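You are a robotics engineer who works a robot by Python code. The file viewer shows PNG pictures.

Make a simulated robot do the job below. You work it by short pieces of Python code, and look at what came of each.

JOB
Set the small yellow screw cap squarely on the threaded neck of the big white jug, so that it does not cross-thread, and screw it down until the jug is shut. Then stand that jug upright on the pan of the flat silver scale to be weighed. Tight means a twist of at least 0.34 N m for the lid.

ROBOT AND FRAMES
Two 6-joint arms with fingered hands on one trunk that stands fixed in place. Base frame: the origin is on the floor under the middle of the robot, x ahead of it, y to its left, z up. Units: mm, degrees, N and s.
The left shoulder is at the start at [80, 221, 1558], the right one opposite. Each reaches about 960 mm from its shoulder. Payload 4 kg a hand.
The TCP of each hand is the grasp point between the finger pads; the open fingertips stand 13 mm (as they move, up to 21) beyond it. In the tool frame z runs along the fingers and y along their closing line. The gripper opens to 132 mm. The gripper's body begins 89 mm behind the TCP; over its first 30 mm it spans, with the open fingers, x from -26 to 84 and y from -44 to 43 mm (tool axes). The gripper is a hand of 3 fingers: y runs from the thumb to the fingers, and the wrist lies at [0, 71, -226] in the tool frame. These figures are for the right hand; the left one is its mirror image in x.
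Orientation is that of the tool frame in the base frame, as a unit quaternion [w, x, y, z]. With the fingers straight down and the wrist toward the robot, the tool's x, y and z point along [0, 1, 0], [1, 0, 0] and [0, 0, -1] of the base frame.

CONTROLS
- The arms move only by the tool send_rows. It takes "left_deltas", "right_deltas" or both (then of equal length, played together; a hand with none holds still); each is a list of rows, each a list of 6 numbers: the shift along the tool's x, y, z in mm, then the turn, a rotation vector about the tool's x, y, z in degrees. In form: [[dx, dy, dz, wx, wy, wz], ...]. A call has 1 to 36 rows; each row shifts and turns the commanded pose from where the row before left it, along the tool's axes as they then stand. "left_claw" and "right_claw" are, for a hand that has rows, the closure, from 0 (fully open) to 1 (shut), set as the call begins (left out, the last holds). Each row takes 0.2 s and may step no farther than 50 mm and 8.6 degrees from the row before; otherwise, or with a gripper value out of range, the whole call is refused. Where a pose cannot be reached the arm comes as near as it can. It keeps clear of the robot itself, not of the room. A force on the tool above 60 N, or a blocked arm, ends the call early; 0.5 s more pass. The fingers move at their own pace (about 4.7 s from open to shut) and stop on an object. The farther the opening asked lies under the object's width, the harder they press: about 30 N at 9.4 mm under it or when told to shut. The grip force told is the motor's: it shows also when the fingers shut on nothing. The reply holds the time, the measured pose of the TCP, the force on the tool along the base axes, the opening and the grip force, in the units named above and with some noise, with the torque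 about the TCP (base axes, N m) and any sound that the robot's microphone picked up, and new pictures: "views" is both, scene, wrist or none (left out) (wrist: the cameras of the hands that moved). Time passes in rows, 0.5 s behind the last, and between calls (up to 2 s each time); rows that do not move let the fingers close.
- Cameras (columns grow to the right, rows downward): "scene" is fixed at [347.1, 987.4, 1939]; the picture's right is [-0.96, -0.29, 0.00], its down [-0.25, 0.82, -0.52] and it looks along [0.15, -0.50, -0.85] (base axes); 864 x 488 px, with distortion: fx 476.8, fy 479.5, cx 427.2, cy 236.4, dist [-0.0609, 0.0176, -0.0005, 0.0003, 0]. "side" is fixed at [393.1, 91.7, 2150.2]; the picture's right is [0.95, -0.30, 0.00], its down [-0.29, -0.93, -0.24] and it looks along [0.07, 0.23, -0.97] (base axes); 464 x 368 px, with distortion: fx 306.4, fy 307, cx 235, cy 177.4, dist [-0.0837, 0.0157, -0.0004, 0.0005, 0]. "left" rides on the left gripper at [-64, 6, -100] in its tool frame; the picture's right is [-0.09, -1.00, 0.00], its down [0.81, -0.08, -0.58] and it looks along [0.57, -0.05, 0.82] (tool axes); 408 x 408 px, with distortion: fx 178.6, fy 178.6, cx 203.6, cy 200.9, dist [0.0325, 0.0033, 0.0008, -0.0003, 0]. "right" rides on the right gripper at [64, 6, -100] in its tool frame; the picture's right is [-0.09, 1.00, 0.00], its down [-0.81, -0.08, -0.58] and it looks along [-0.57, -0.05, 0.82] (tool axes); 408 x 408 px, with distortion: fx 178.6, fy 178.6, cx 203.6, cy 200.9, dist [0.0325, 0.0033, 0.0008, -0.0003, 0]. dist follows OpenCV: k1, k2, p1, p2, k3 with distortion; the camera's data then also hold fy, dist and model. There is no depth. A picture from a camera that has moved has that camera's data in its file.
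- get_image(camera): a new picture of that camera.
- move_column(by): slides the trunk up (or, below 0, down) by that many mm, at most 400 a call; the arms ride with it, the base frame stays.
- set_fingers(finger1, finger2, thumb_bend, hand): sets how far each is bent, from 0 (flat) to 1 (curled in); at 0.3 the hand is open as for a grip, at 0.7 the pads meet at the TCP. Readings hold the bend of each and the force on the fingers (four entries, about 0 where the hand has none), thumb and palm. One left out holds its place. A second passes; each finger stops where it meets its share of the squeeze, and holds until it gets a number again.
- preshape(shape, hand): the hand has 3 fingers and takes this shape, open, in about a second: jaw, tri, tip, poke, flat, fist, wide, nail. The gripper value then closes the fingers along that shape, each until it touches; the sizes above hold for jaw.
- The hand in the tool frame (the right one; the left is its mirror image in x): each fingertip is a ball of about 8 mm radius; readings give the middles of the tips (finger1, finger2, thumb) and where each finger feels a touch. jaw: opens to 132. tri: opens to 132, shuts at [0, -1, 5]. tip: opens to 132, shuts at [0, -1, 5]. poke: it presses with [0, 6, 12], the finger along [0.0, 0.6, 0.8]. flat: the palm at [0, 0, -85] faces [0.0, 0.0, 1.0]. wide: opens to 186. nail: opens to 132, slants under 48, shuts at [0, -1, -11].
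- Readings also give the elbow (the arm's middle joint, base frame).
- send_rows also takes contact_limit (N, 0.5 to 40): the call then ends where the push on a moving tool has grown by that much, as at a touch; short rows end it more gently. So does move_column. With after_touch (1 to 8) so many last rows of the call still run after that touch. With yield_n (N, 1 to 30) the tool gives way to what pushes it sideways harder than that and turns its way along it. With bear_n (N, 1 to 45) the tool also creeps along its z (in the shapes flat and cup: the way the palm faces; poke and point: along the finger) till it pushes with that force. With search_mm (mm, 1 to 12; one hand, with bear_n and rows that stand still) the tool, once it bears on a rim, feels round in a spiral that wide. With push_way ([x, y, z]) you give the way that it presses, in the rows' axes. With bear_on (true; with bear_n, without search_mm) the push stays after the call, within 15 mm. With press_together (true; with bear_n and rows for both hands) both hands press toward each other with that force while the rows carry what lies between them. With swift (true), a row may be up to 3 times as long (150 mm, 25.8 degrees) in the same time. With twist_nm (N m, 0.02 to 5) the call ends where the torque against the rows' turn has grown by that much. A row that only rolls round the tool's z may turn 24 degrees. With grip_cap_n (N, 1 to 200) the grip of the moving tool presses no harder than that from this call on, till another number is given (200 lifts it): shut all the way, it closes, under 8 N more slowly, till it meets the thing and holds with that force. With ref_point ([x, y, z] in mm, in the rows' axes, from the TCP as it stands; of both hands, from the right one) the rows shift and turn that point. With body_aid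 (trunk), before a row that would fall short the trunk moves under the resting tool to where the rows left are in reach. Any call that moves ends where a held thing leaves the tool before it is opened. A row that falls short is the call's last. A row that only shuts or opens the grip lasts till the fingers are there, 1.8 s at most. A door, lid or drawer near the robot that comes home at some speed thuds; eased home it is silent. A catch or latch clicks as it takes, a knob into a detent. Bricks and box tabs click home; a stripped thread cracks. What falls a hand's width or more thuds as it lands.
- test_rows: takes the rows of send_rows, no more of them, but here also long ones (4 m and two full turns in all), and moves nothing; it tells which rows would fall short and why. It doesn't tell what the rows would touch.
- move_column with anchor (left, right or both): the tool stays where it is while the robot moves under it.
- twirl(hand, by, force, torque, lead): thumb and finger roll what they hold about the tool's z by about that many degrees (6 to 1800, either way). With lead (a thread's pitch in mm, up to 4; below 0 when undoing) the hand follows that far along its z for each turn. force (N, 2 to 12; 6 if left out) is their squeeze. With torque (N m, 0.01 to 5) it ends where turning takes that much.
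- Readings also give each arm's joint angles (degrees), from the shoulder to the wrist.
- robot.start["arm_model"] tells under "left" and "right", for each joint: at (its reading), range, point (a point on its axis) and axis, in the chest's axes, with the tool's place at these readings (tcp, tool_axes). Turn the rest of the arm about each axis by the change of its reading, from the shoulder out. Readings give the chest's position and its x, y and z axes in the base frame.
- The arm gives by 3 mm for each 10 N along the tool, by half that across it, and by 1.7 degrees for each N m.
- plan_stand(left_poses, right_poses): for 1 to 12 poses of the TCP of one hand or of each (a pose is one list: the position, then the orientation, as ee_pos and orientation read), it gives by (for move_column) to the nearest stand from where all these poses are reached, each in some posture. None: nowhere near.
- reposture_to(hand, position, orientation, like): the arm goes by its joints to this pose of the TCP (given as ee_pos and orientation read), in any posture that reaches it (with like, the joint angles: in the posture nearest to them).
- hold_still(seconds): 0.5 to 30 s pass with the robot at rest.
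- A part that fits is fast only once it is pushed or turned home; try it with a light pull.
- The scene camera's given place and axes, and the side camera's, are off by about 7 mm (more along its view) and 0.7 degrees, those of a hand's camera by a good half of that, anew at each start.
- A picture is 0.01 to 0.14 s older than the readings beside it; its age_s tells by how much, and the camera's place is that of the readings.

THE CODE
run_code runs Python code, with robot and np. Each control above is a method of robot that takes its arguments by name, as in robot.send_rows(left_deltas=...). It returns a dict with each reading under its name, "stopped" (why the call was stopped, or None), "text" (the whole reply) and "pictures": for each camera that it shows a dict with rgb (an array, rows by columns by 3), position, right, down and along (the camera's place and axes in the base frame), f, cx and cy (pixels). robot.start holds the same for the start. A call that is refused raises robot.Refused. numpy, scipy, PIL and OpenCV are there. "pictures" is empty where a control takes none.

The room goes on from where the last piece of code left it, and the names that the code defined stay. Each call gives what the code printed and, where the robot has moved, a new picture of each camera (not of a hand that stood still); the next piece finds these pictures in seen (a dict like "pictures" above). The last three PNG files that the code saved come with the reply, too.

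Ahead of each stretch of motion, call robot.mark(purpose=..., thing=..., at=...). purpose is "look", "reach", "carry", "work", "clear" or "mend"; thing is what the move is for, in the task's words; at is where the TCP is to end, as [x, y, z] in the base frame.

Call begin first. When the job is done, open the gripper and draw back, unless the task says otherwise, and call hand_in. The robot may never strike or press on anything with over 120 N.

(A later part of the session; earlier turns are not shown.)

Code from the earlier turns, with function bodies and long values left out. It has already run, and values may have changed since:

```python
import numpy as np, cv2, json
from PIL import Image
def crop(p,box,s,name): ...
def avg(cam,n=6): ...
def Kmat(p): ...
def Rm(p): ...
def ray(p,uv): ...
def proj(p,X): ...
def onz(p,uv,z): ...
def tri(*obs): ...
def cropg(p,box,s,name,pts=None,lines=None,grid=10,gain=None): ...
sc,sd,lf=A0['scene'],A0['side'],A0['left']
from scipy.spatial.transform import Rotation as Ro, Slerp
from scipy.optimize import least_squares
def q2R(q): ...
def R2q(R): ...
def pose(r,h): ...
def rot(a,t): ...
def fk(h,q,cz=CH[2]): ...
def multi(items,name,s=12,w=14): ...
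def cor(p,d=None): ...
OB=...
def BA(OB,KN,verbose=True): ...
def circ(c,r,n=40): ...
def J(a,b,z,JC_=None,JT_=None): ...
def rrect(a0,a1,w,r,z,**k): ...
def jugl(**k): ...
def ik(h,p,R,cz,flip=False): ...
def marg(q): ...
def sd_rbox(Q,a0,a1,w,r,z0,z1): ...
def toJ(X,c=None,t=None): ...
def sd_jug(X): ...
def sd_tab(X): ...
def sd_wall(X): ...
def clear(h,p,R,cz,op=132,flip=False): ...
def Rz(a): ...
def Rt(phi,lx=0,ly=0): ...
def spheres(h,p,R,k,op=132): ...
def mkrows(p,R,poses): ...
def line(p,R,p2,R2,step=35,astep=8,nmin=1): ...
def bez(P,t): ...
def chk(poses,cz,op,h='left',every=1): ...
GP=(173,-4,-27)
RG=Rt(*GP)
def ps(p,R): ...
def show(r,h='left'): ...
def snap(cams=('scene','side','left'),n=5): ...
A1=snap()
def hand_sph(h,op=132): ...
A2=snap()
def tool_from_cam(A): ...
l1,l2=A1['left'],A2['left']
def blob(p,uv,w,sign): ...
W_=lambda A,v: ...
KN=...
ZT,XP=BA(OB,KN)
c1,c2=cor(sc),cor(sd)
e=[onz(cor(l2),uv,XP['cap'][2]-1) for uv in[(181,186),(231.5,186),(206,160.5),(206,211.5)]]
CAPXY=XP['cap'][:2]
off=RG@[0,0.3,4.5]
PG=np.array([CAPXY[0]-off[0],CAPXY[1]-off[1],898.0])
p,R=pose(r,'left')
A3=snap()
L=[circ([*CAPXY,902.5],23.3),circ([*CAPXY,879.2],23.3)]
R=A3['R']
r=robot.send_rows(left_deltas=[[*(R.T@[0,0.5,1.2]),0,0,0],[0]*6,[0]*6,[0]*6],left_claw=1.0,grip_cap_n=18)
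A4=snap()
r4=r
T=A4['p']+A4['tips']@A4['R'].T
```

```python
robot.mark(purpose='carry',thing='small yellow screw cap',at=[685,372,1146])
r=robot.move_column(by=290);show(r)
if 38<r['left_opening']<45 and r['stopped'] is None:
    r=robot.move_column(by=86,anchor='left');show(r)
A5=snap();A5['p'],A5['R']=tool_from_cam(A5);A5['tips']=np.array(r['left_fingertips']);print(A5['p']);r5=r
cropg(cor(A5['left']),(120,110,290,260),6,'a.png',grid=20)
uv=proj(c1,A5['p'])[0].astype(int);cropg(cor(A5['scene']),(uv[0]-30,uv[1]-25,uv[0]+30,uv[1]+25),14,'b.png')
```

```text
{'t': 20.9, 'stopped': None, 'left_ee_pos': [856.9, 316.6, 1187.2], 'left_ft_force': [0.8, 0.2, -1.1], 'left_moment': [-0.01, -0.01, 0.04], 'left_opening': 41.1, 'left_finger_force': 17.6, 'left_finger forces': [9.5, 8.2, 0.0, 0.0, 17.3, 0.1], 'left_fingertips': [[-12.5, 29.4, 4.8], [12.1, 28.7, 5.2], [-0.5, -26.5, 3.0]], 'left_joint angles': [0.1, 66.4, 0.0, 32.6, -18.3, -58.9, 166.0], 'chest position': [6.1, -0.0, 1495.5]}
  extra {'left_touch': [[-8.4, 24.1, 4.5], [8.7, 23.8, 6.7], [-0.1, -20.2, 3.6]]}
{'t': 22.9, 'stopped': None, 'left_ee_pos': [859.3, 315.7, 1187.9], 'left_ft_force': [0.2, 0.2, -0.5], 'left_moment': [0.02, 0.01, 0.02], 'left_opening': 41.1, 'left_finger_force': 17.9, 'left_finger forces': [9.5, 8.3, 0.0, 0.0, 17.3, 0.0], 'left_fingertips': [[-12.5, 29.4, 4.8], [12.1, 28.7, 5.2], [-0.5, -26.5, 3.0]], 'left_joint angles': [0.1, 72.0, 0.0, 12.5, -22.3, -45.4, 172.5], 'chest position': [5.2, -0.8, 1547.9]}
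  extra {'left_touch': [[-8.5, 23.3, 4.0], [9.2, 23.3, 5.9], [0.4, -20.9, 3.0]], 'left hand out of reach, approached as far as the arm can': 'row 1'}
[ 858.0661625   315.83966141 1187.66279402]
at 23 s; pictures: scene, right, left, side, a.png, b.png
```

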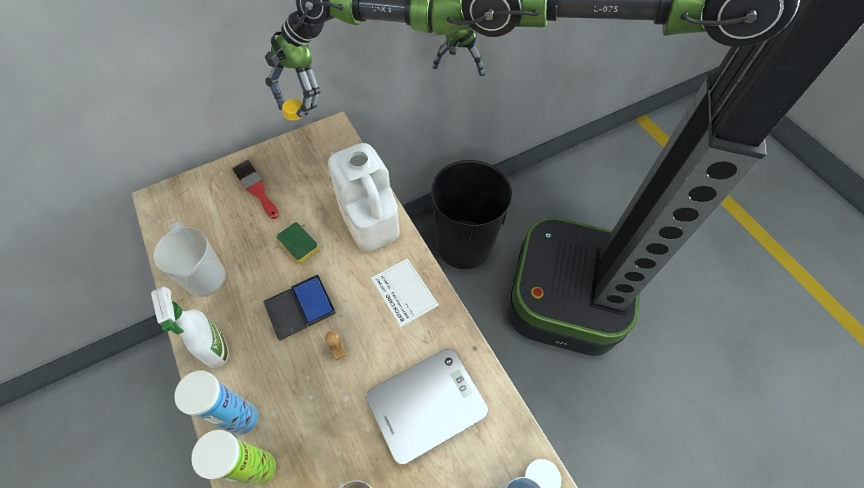

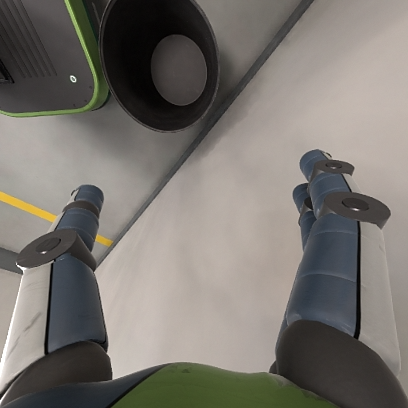

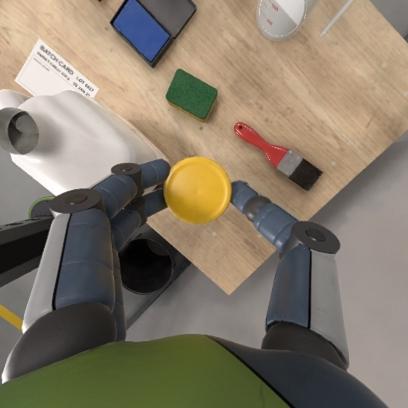

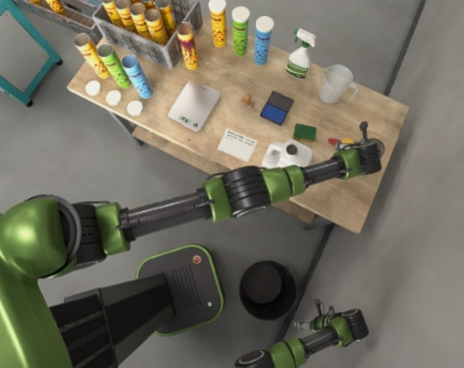

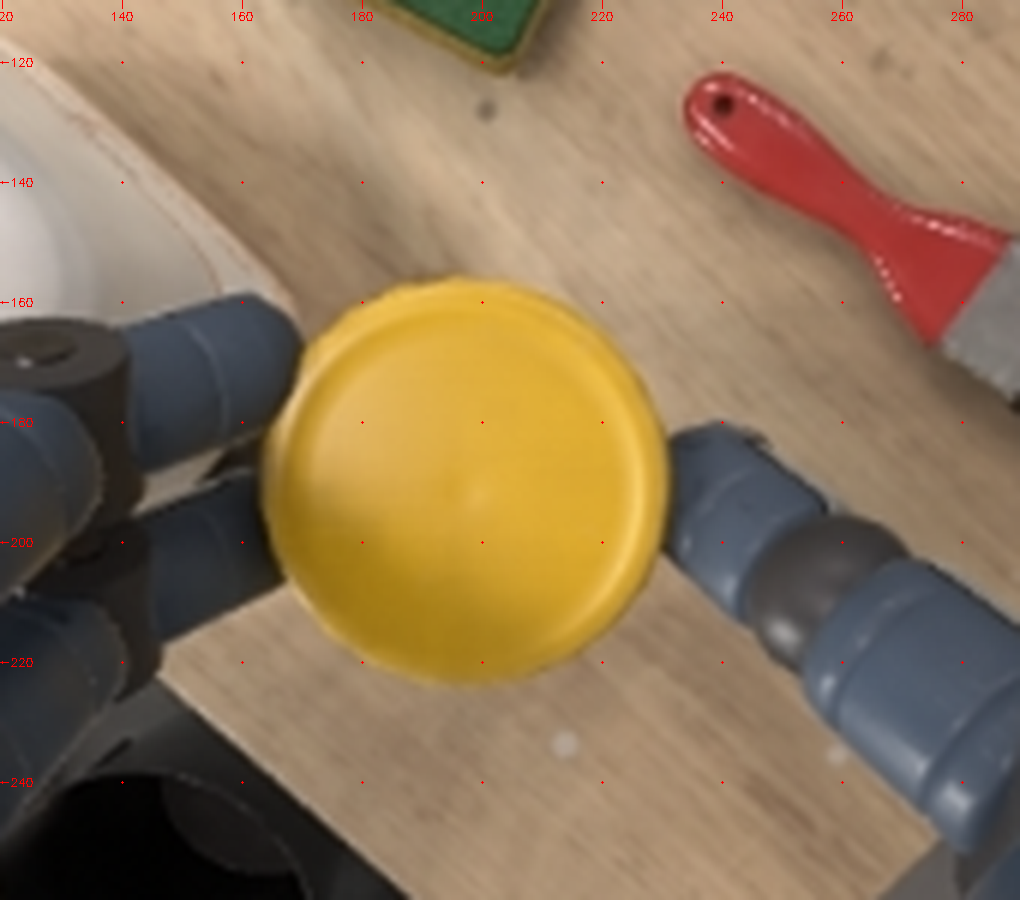

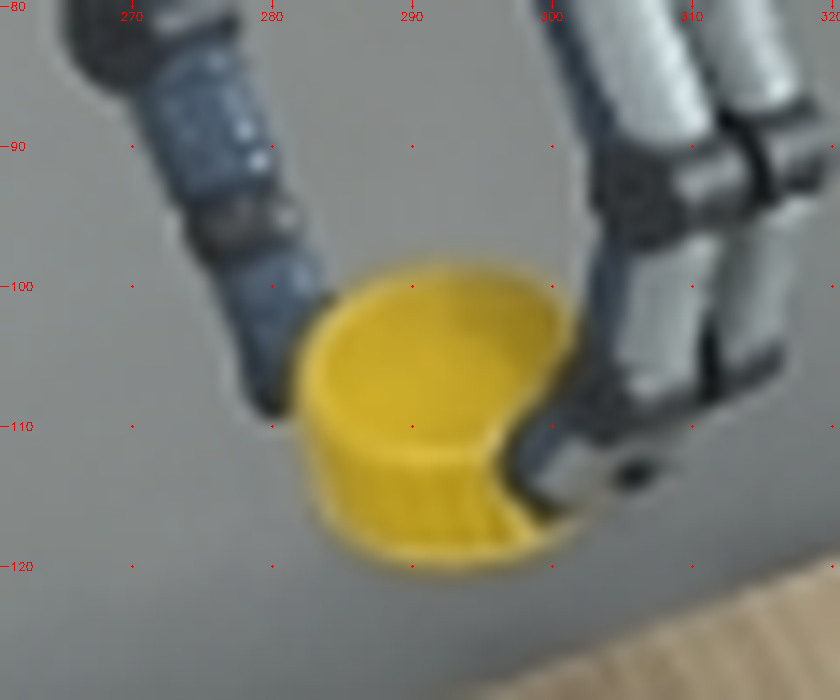

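```python
p,R=(A5['p']+np.array(r5['left_ee_pos']))/2,A5['R'];print(np.degrees(Ro.from_matrix(RG.T@R).as_rotvec()),np.degrees(Ro.from_matrix(RG.T@A4['R']).as_rotvec()))
W1=np.array([735,332,1182.]);RW=Rt(176,*GP[1:])
path=[(p+(W1-p)*t,R@Ro.from_rotvec(t*Ro.from_matrix(R.T@RW).as_rotvec()).as_matrix()) for t in(.04,.14,.32,.55,.8,1)]
chk(path,1548,42)
rows=mkrows(p,R,path);t=robot.test_rows(left_deltas=rows)['text'];print(t)
if t.startswith('every'):
    r=robot.send_rows(left_deltas=rows);show(r)
    A6=snap();A6['p'],A6['R']=tool_from_cam(A6);A6['tips']=np.array(r['left_fingertips']);print(A6['p']);r6=r
    LN=[circ([684.9,374.5,1134],20)]
    cropg(cor(A6['left']),(90,90,250,240),7,'a.png',grid=10,lines=LN)
    cropg(cor(A5['left']),(0,80,100,180),10,'c.png',grid=10,lines=LN)
    cropg(cor(A6['scene']),(315,105,385,180),14,'b.png',lines=LN)
```

```text
[ 0.04184291  0.11707444 -0.12056958] [ 0.15859007  0.21997808 -0.10928956]
0 [ 854.  316. 1188.] None
1 [ 841.  318. 1187.] ([0.0, 62.0, 0.0, 32.0, -20.0, -55.0, 168.0], 'D', 710, 'jug', 100, 'tab', 292, 'wall', 238)
2 [ 819.  321. 1186.] ([0.0, 54.0, 0.0, 46.0, -19.0, -61.0, 166.0], 'D', 690, 'jug', 87, 'tab', 291, 'wall', 255)
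3 [ 791.  325. 1185.] ([1.0, 48.0, 0.0, 58.0, -18.0, -67.0, 164.0], 'D', 664, 'jug', 75, 'tab', 290, 'wall', 278)
4 [ 760.  329. 1183.] ([1.0, 42.0, 0.0, 69.0, -18.0, -72.0, 163.0], 'D', 635, 'jug', 53, 'tab', 288, 'wall', 302)
5 [ 735.  332. 1182.] ([1.0, 38.0, 0.0, 76.0, -18.0, -75.0, 162.0], 'D', 613, 'jug', 42, 'tab', 287, 'wall', 322)
every row is in reach
left fingertips at the last pose, as now bent (base frame): [[704.0, 347.0, 1185.0], [702.0, 326.0, 1174.0], [759.0, 331.0, 1178.0]]
{'t': 24.9, 'stopped': None, 'left_ee_pos': [732.9, 332.8, 1182.4], 'left_ft_force': [0.3, -0.2, -0.5], 'left_moment': [0.0, 0.04, 0.01], 'left_opening': 41.1, 'left_finger_force': 17.5, 'left_finger forces': [9.5, 8.2, 0.1, 0.1, 17.3, 0.0], 'left_fingertips': [[-12.5, 29.4, 4.8], [12.1, 28.7, 5.2], [-0.5, -26.5, 3.0]], 'left_joint angles': [1.3, 37.8, 0.0, 78.3, -17.6, -76.0, 162.1], 'chest position': [6.1, 0.4, 1547.4]}
  extra {'left_touch': [[-8.6, 24.6, 3.6], [8.8, 24.2, 6.7], [0.3, -20.5, 3.3]], "left joints allow a turn about the tool's z of": [100.0, -10.0]}
[ 731.45118359  333.39851564 1181.01490991]
at 25 s; pictures: scene, left, side, a.png, c.png, b.png
```

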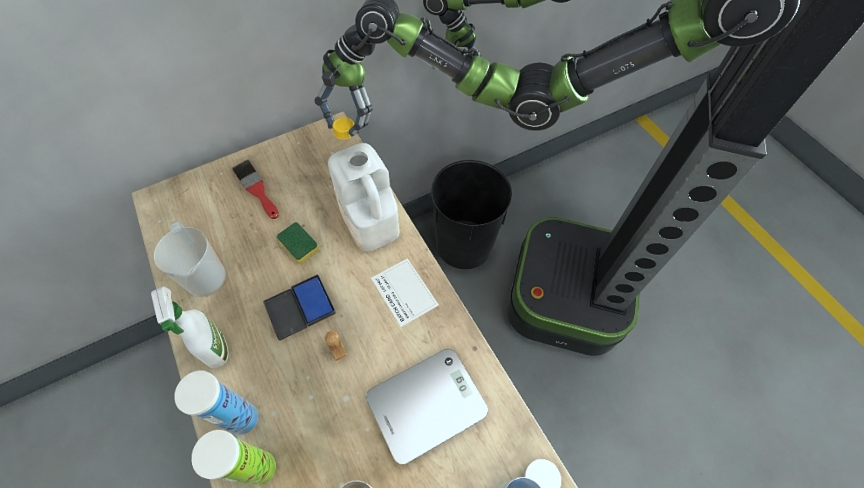

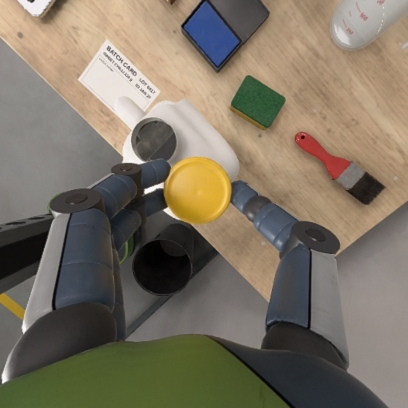

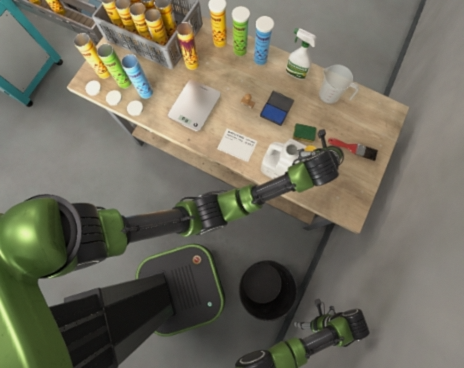

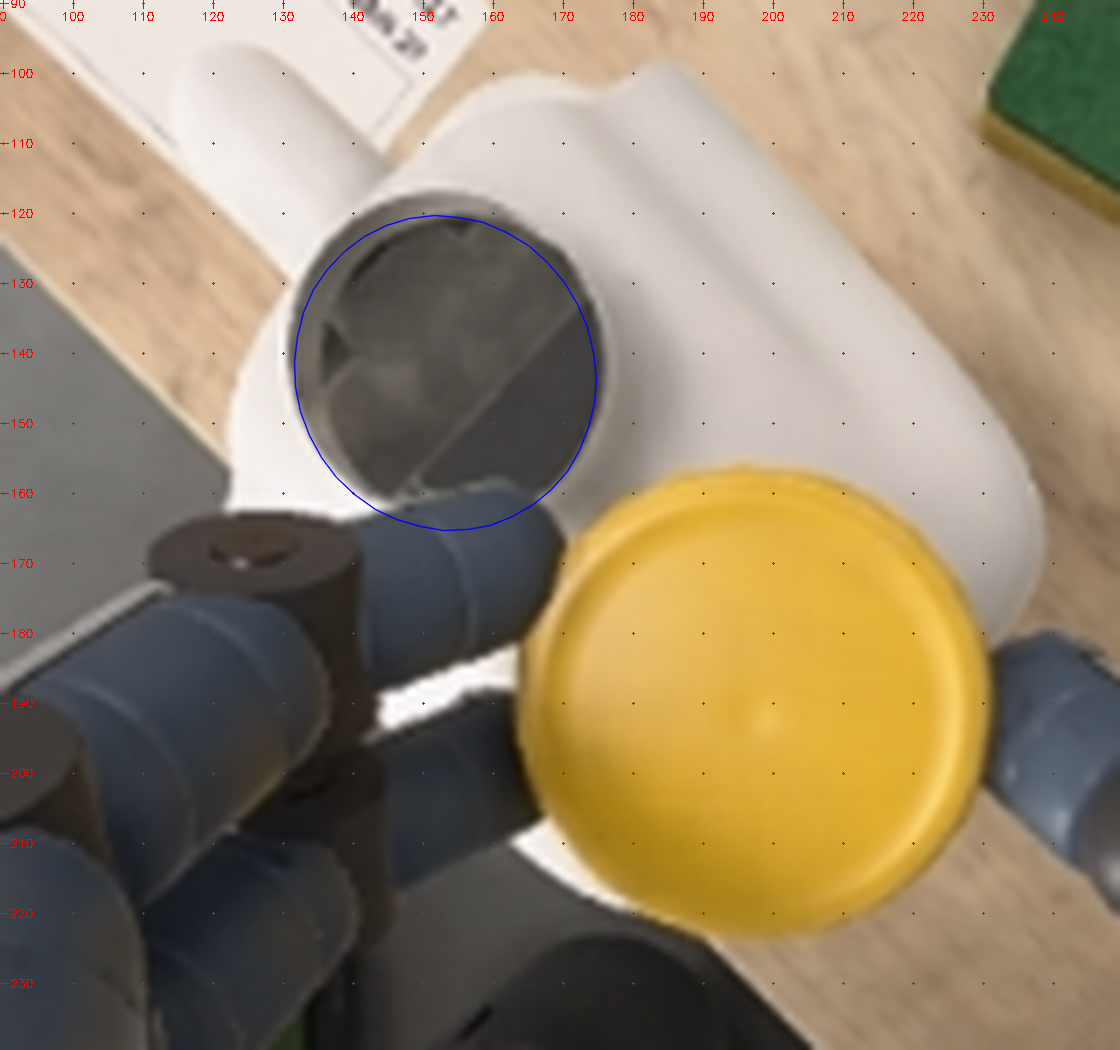

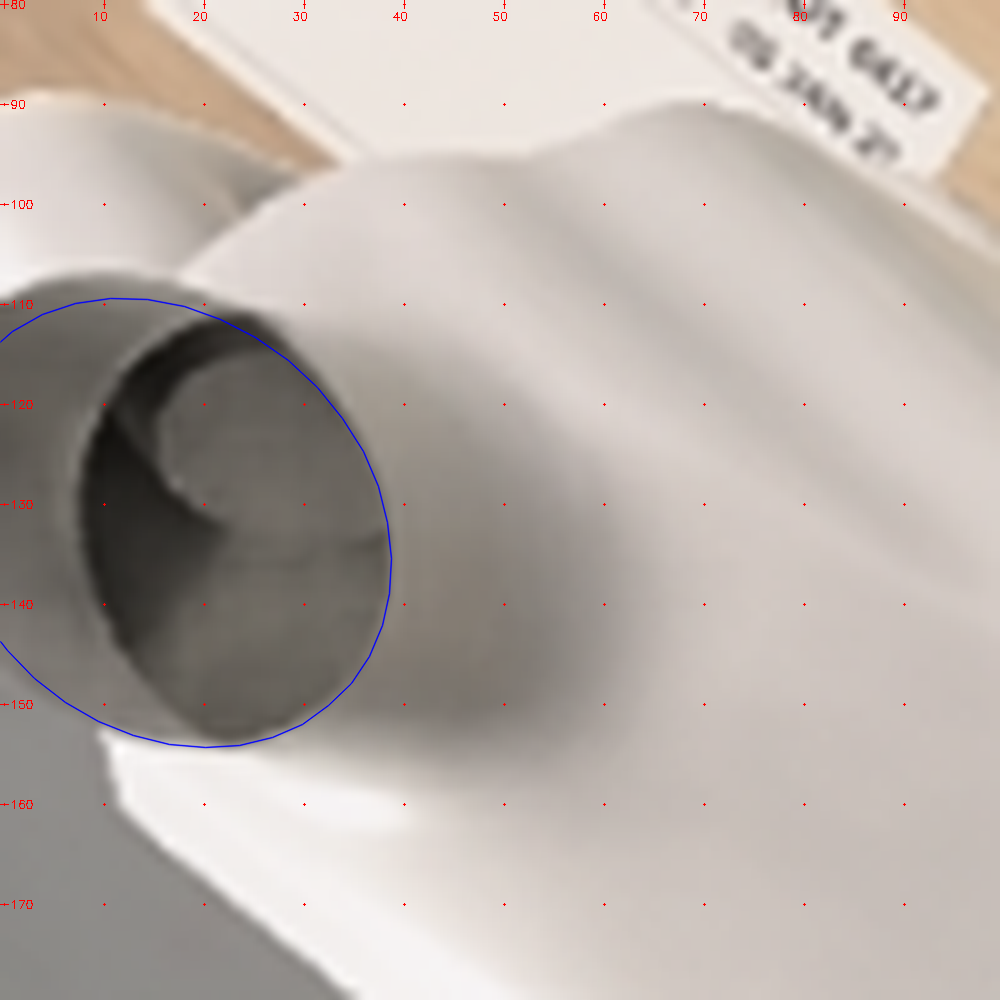

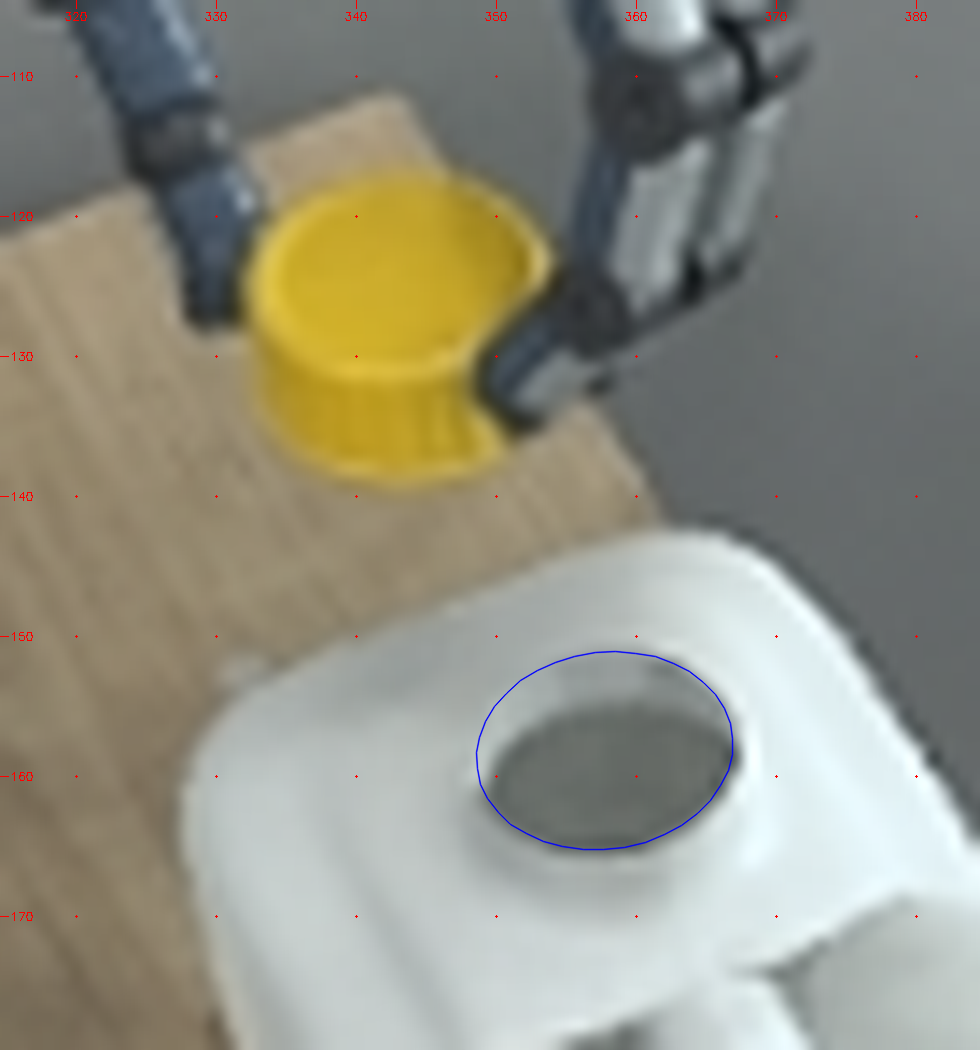

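```python
from scipy.ndimage import map_coordinates, gaussian_filter1d
def radial_edges(img,c,rfun,angs,win,sign,sig=.5):
    out=[]
    for a in np.radians(angs):
        r0=rfun(a);rr=np.arange(r0-win,r0+win,.1);d=np.array([np.cos(a),np.sin(a)])
        v=map_coordinates(img,[c[1]+rr*d[1],c[0]+rr*d[0]],order=3,mode='nearest');g=gaussian_filter1d(v,sig*10,order=1)*sign
        out.append(np.array(c)+d*rr[np.argmax(g)])
    return np.array(out)
def rfun_of(P2,c):
    d=P2-c;a=np.arctan2(d[:,1],d[:,0]);rr=np.hypot(*d.T);return lambda t:np.interp(t,a,rr,period=2*np.pi)
yel=lambda p:(p['rgb'][...,0]+p['rgb'][...,1])/2-p['rgb'][...,2]
l5,l6=cor(A5['left']),cor(A6['left'])
N0=np.array([685,376.3,1134.]);E={}
for nm,pc,angs in[('l6',l6,np.arange(120,400,6)),('l5',l5,np.r_[np.arange(-115,-20,6),np.arange(60,125,6)])]:
    c=proj(pc,N0)[0];E[nm]=radial_edges(pc['rgb'].mean(2),c,rfun_of(proj(pc,circ(N0,20.4,80)),c),angs,2.5,1)
def resN(x):
    r=[]
    for pc,e,s in[(l6,E['l6'],.3),(l5,E['l5'],1.5)]:
        r+=[(np.linalg.norm(onz(pc,uv,x[2])[:2]-x[:2])-x[3])/s for uv in e]
    r+=list((proj(c1,x[:3])[0]-(358.1,158.2))/.15)
    return r
o=least_squares(resN,[*N0,20.4],loss='soft_l1');NECK=o.x[:3];print('neck',o.x.round(2),o.cost)
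# cap outline in the hand camera
def capcirc(A):
    e=radial_edges(yel(A['left']),(198,190),lambda a:34.3,np.arange(0,360,6),3.5,-1)
    o=least_squares(lambda x:np.hypot(*(e-x[:2]).T)-x[2],[198,190,34],loss='soft_l1',f_scale=.3);return o.x
for A in(A3,A4,A5,A6): print(capcirc(A).round(2))
def cyl(c,tx,ty,r,h):
    Rr=Ro.from_rotvec(np.radians([tx,ty,0])).as_matrix();return np.vstack([circ([0,0,h/2],r-1,60),circ([0,0,h/2-1.5],r,60),circ([0,0,-h/2],r,60)])@Rr.T+c
def hull(P2): return cv2.convexHull(P2.astype(np.float32))[:,0]
def sil_edges(pc,c,angs):
    cc=proj(pc,c)[0];return cc,radial_edges(yel(pc),cc,rfun_of(hull(proj(pc,cyl(c,0,0,23,23.5))),cc),angs,2.5,-1)
from scipy.spatial import ConvexHull
def sil_res(pc,X,e):
    H=ConvexHull(proj(pc,X)).equations;return (e@H[:,:2].T+H[:,2]).max(1)
CT=A4['R'].T@(onz(cor(A4['left']),capcirc(A6)[:2],902)-[0,0,10.5]-A4['p']);print('cap middle in tool',CT)
for nm,pc,c,angs in[('table',c1,np.array([*CAPXY,891]),np.arange(0,360,6)),('table part',c1,np.array([*CAPXY,891]),np.arange(60,335,6)),('A5',cor(A5['scene']),W_(A5,CT),np.arange(60,305,5)),('A6',cor(A6['scene']),W_(A6,CT),np.arange(60,335,5))]:
    cc,e=sil_edges(pc,c,angs)
    o=least_squares(lambda x:sil_res(pc,cyl(c+[x[0],x[1],0],x[2],x[3],x[4],23.5),e),[0.1,0.1,.1,.1,23],loss='soft_l1',f_scale=.2,diff_step=1e-2)
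    print(nm,c.round(1),o.x.round(2),np.std(o.fun).round(2))
c=W_(A6,CT)
cropg(cor(A6['scene']),(325,108,365,145),22,'a.png',lines=[circ(c+[0,0,11],22),circ(c-[0,0,11.7],23)])
cropg(l6,(110,100,200,180),10,'b.png',lines=[circ(NECK,20.4)])
```

```text
neck [ 685.42  376.12 1135.2    20.77] 15.84130877877567
[198.74 188.04  34.06]
[198.11 188.92  33.92]
[197.06 189.77  33.81]
[197.13 189.86  33.8 ]
cap middle in tool [0.96169067 1.83806259 6.70605743]
table [854.3 319.9 891. ] [-0.57 -1.07 -1.4   1.75 22.49] 0.07
table part [854.3 319.9 891. ] [-0.54 -0.99 -2.25  0.22 22.42] 0.06
A5 [ 856.1  318.3 1181.4] [-2.05  1.78  7.   -0.32 22.72] 0.09
A6 [ 729.3  335.7 1174.8] [-0.94 -0.8   7.28  0.83 22.8 ] 0.11
at 25 s; pictures: a.png, b.png
```

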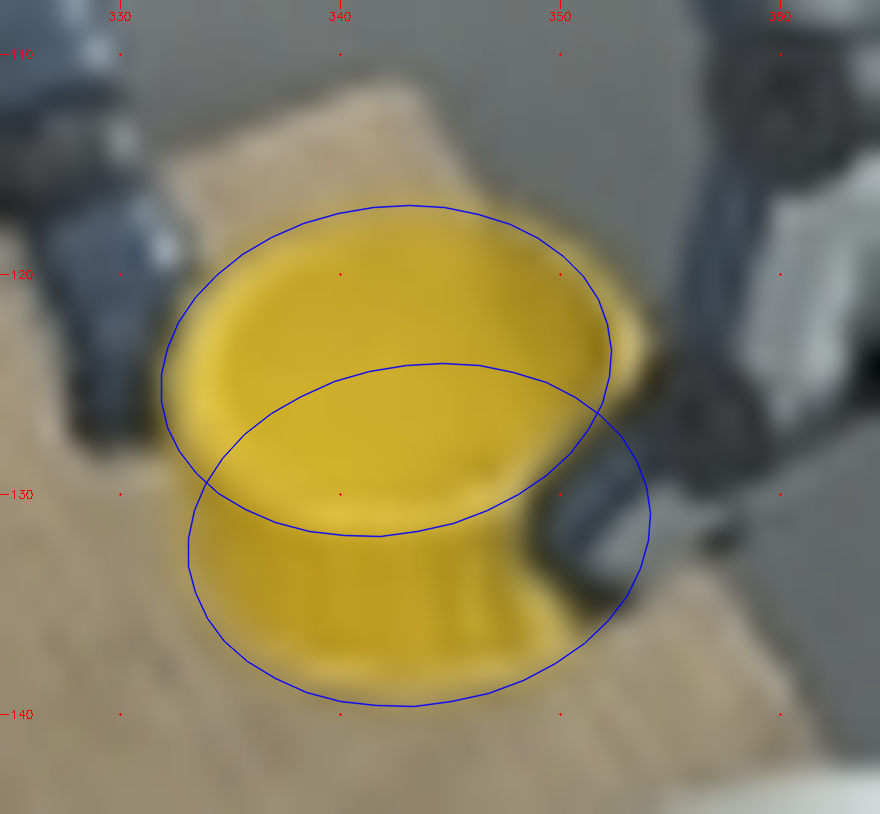

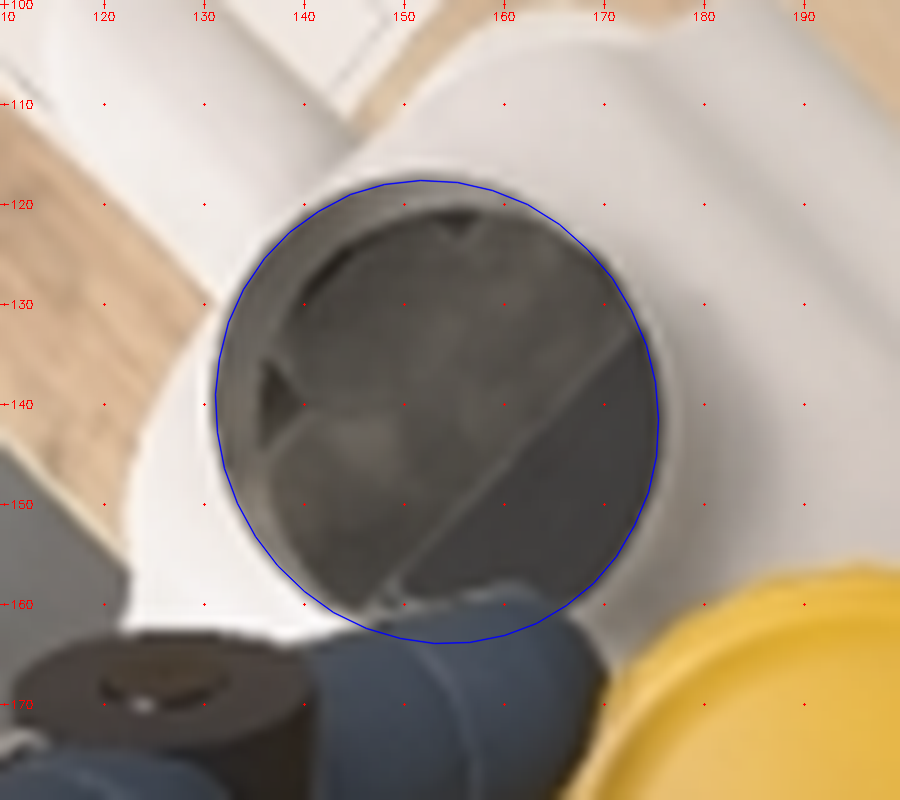

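```python
def rect(pc,c,half=36,s=6):
    v=c-pc['position'];v/=np.linalg.norm(v);ex=np.cross(v,[0,0,1]);ex/=np.linalg.norm(ex);ey=np.cross(ex,v)
    g=np.arange(-half*s,half*s+1)/s;X,Y=np.meshgrid(g,-g);uv=proj(pc,c+X.reshape(-1,1)*ex+Y.reshape(-1,1)*ey)
    im=np.stack([map_coordinates(pc['rgb'][...,k],[uv[:,1],uv[:,0]],order=3,mode='nearest').reshape(X.shape) for k in range(3)],-1)
    return im,np.degrees(np.arccos(-v[2])),g
A6b=snap(('scene','side'),12)
ims=[];plot=np.full((800,1300,3),255,np.uint8)
for j,(nm,pc,c) in enumerate([('A0',c1,np.array([*CAPXY,891])),('A1',cor(A1['scene']),np.array([*CAPXY,891])),('A3',cor(A3['scene']),np.array([*CAPXY,891])),('A4',cor(A4['scene']),np.array([*CAPXY,891])),('A5',cor(A5['scene']),W_(A5,CT)),('A6',cor(A6b['scene']),W_(A6,CT))]):
    im,ang,g=rect(pc,c);n=len(g)//2
    pr=im[:,n-24:n+36].mean(1);Y=pr@[.299,.587,.114];dY=gaussian_filter1d(Y,2,order=1)*6
    pk=[(round(-g[i],1),round(dY[i],1)) for i in range(1,len(g)-1) if abs(dY[i])>2.5 and abs(dY[i])>=abs(dY[i-1]) and abs(dY[i])>abs(dY[i+1])]
    print(nm,round(ang,1),[(float(a),float(b)) for a,b in pk])
    im=np.clip(im,0,255).astype(np.uint8).copy();cv2.putText(im,nm,(5,20),0,.7,(255,0,0),2)
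    for k in range(-30,31,10): cv2.line(im,(0,n-k*6),(10,n-k*6),(255,0,0),1)
    ims.append(im)
Image.fromarray(np.vstack([np.hstack(ims[:3]),np.hstack(ims[3:])])).save('a.png')
ims=[]
for A in(A3,A4,A5,A6):
    c=capcirc(A);g=np.arange(-40*7,40*7)/7;X,Y=np.meshgrid(g,g);Yl=A['left']['rgb']@[.299,.587,.114]
    im=map_coordinates(Yl,[c[1]+Y,c[0]+X],order=3);m=np.median(im[np.hypot(X,Y)<30]);ims.append(np.clip((im-m)*4+128,0,255).astype(np.uint8))
Image.fromarray(np.vstack([np.hstack(ims[:2]),np.hstack(ims[2:])])).save('b.png')
```

```text
A0 38.7 [(24.7, 12.0), (20.2, -2.6), (-11.8, -12.0)]
A1 38.7 [(24.7, 13.2), (20.2, -3.0), (-11.8, -12.9)]
A3 38.7 [(24.8, 22.9), (20.2, -4.0), (-11.8, -11.2), (-23.3, 3.5)]
A4 38.7 [(29.8, -2.8), (25.3, 21.4), (20.7, -3.0), (-7.2, 4.3), (-11.3, -15.3), (-23.7, 3.0)]
A5 48.1 [(20.7, 6.2), (-6.2, 7.6), (-9.3, -14.1), (-15.2, 3.6), (-17.2, 3.8), (-22.0, 6.5), (-25.0, -20.1)]
A6 44.8 [(33.8, 20.3), (30.7, -3.1), (-5.2, 7.0), (-8.2, -12.2), (-21.0, 5.8), (-23.8, -10.4)]
at 25 s; pictures: a.png, b.png
```

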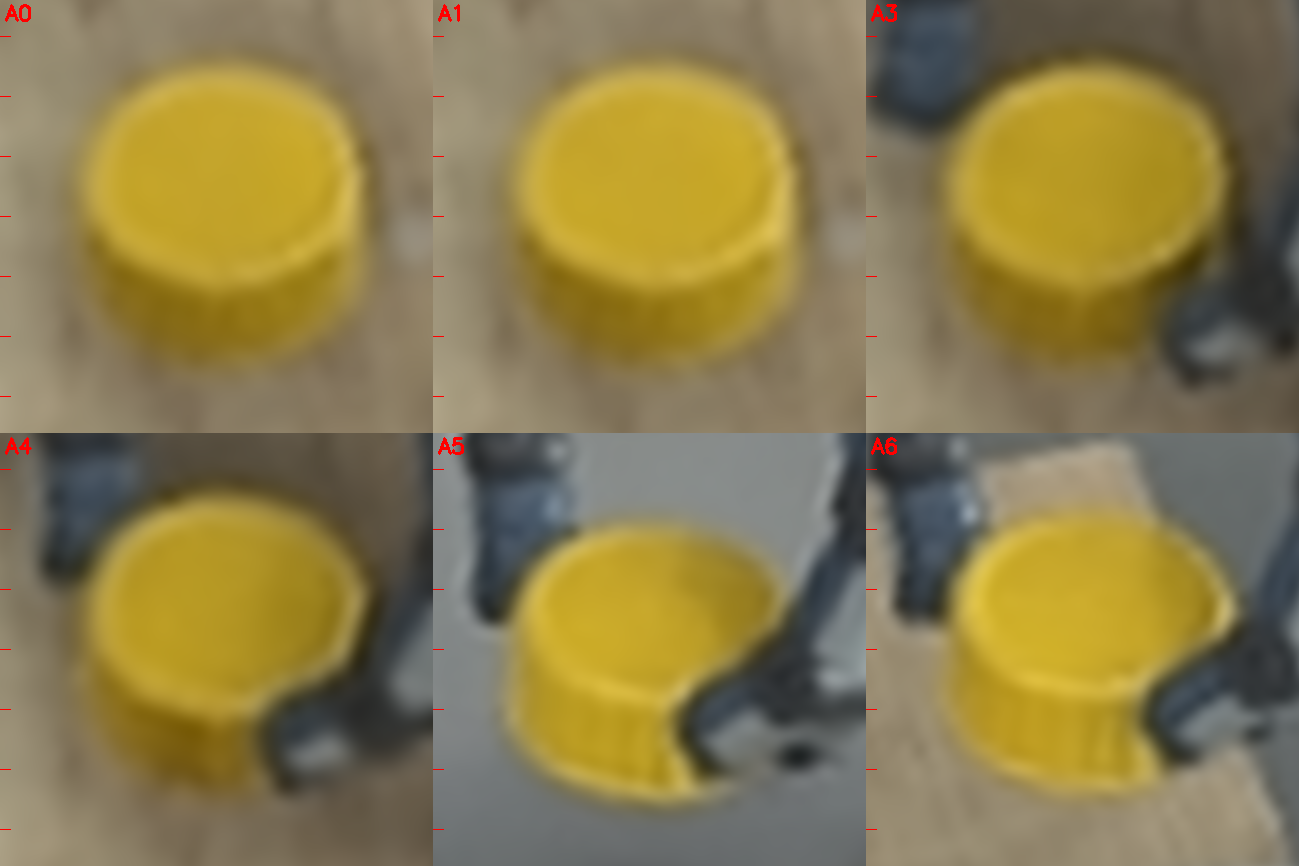

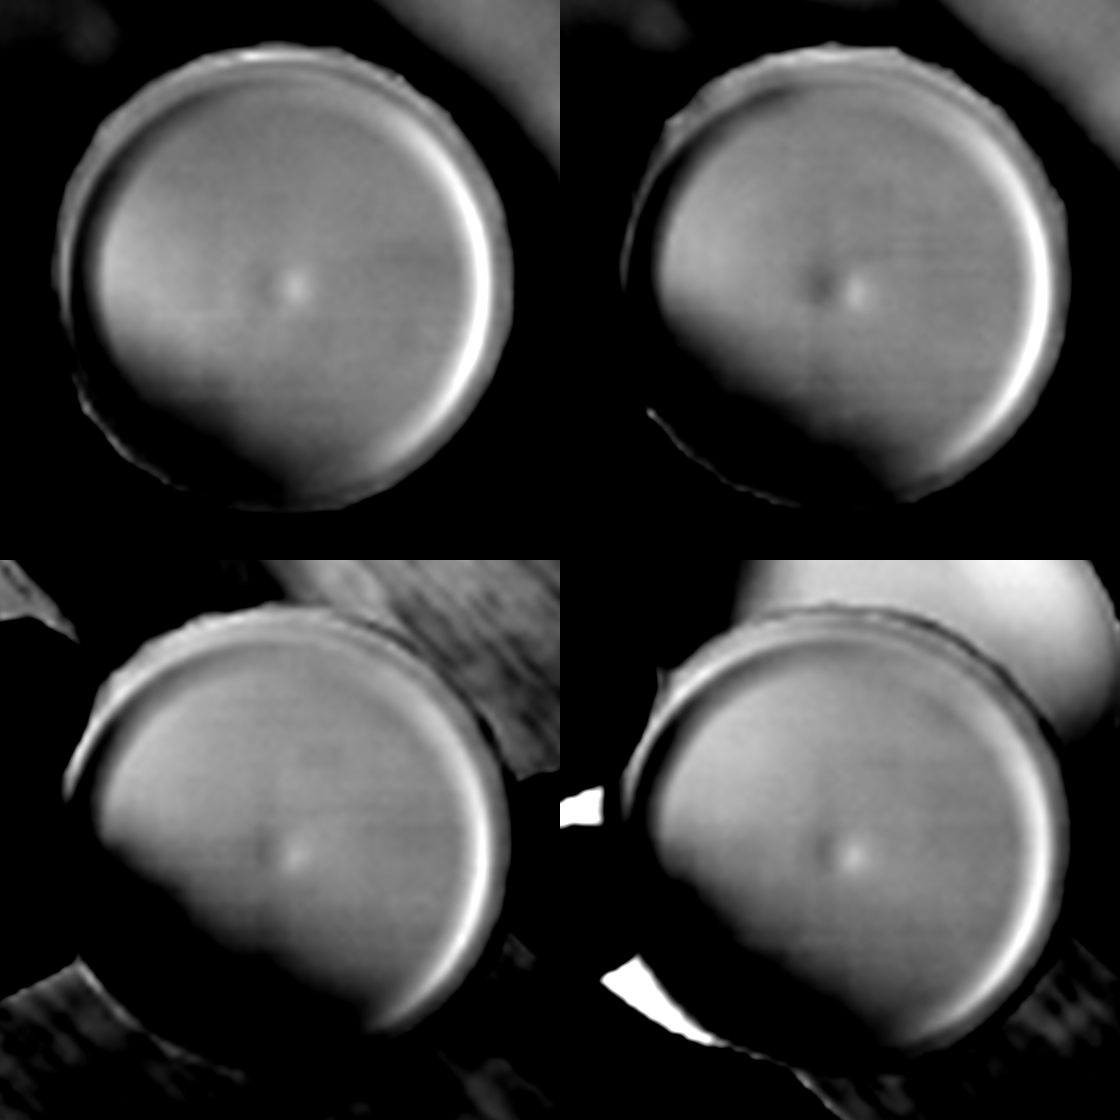

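```python
Rg=Ro.from_matrix([A3['R'],A4['R'],pose(r4,'left')[1]]).mean().as_matrix()
cl=-Rg[:,1].copy();cl[2]=0;cl/=np.linalg.norm(cl)
AX=Rg.T@rot(cl,np.radians(3))@[0,0,1.]          # cap's up axis in the tool frame
TOP=A4['R'].T@(onz(cor(A4['left']),capcirc(A6)[:2],901.0)-A4['p']); BOT=TOP-AX*21
print(AX,TOP,BOT)
def level(R):
    a=R@AX;w=np.cross(a,[0,0,1.]);return rot(w/np.linalg.norm(w),np.arcsin(np.linalg.norm(w)))@R
RL=level(RW)
for d in(0,4,8,12,-90,-100,-110,-120,-130):
    R_=Rz(d)@RL;k=clear('left',NECK-[0,0,10]-R_@BOT,R_,1547,42);print(d,k['q'].round(0),round(k['D']))
RP=Rz(7)@RL;PP=NECK+[0,0,8]-RP@BOT
p,R=A6['p'],A6['R']
w=Ro.from_matrix(R.T@RP).as_rotvec()
path=[(bez([p,[PP[0]+5,PP[1]-5,p[2]],PP],t),R@Ro.from_rotvec(t*w).as_matrix()) for t in(.15,.35,.6,.85,1)]
chk(path,1547,42)
r=robot.send_rows(left_deltas=mkrows(p,R,path));show(r)
A7=snap();A7['p'],A7['R']=tool_from_cam(A7);r7=r;print(PP,A7['p'],'bottom',W_(A7,BOT),'axis',A7['R']@AX,capcirc(A7))
c=W_(A7,BOT)
cropg(cor(A7['scene']),(335,120,385,175),18,'a.png')
cropg(cor(A7['left']),(110,100,290,270),6,'b.png',lines=[circ(NECK,21.7)])
```

```text
[-0.40240008  0.06534255 -0.91312898] [-3.23320329  2.525073   -1.79047158] [ 5.21719842  1.15287941 17.3852369 ]
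0 [  7.  30.   0.  85. -11. -74. 158.] 581
4 [  6.  31.   0.  83. -14. -75. 163.] 586
8 [  6.  32.   0.  82. -17. -75. 167.] 592
12 [  6.  33.   0.  80. -20. -76. 171.] 598
-90 [  23.   32.    0.   82.   45. -107.   70.] 592
-100 [  24.   34.    0.   77.   46. -113.   61.] 608
-110 [  24.   37.    0.   72.   45. -118.   52.] 625
-120 [  24.   41.    0.   66.   43. -123.   41.] 643
-130 [  24.   44.    0.   59.   40. -127.   30.] 661
0 [ 721.  343. 1181.] ([2.0, 36.0, 0.0, 79.0, -17.0, -76.0, 162.0], 'D', 601, 'jug', 33, 'tab', 286, 'wall', 340)
1 [ 709.  355. 1179.] ([4.0, 35.0, 0.0, 82.0, -17.0, -77.0, 162.0], 'D', 592, 'jug', 28, 'tab', 284, 'wall', 357)
2 [ 697.  365. 1174.] ([5.0, 34.0, 0.0, 84.0, -16.0, -78.0, 163.0], 'D', 586, 'jug', 23, 'tab', 279, 'wall', 373)
3 [ 690.  372. 1167.] ([6.0, 33.0, 0.0, 84.0, -16.0, -78.0, 164.0], 'D', 584, 'jug', 17, 'tab', 272, 'wall', 383)
4 [ 688.  374. 1161.] ([6.0, 32.0, 0.0, 84.0, -16.0, -77.0, 165.0], 'D', 585, 'jug', 12, 'tab', 267, 'wall', 387)
{'t': 26.3, 'stopped': None, 'left_ee_pos': [688.7, 372.9, 1163.6], 'left_ft_force': [1.4, -0.1, 2.4], 'left_moment': [0.0, 0.04, 0.01], 'left_opening': 41.3, 'left_finger_force': 17.6, 'left_finger forces': [7.8, 8.9, 0.0, 0.0, 17.8, 0.0], 'left_fingertips': [[-12.0, 26.7, 4.5], [12.0, 27.7, 4.5], [-0.3, -29.9, 3.6]], 'left_joint angles': [6.1, 32.6, 0.0, 85.1, -16.0, -78.3, 164.8], 'chest position': [4.8, -1.3, 1546.9]}
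  extra {'left_touch': [[-9.4, 21.7, 2.8], [9.3, 23.3, 4.7], [-0.1, -23.0, 4.2]], "left joints allow a turn about the tool's z of": [90.0, 0.0]}
[ 687.85236786  374.00327959 1161.09831628] [ 688.78406129  372.29574156 1163.13047364] bottom [ 686.39880432  374.39794654 1145.2227648 ] axis [-0.00237618  0.00139873  0.9999962 ] [199.22849401 190.16826802  33.94170733]
at 26 s; pictures: scene, left, side, a.png, b.png
```

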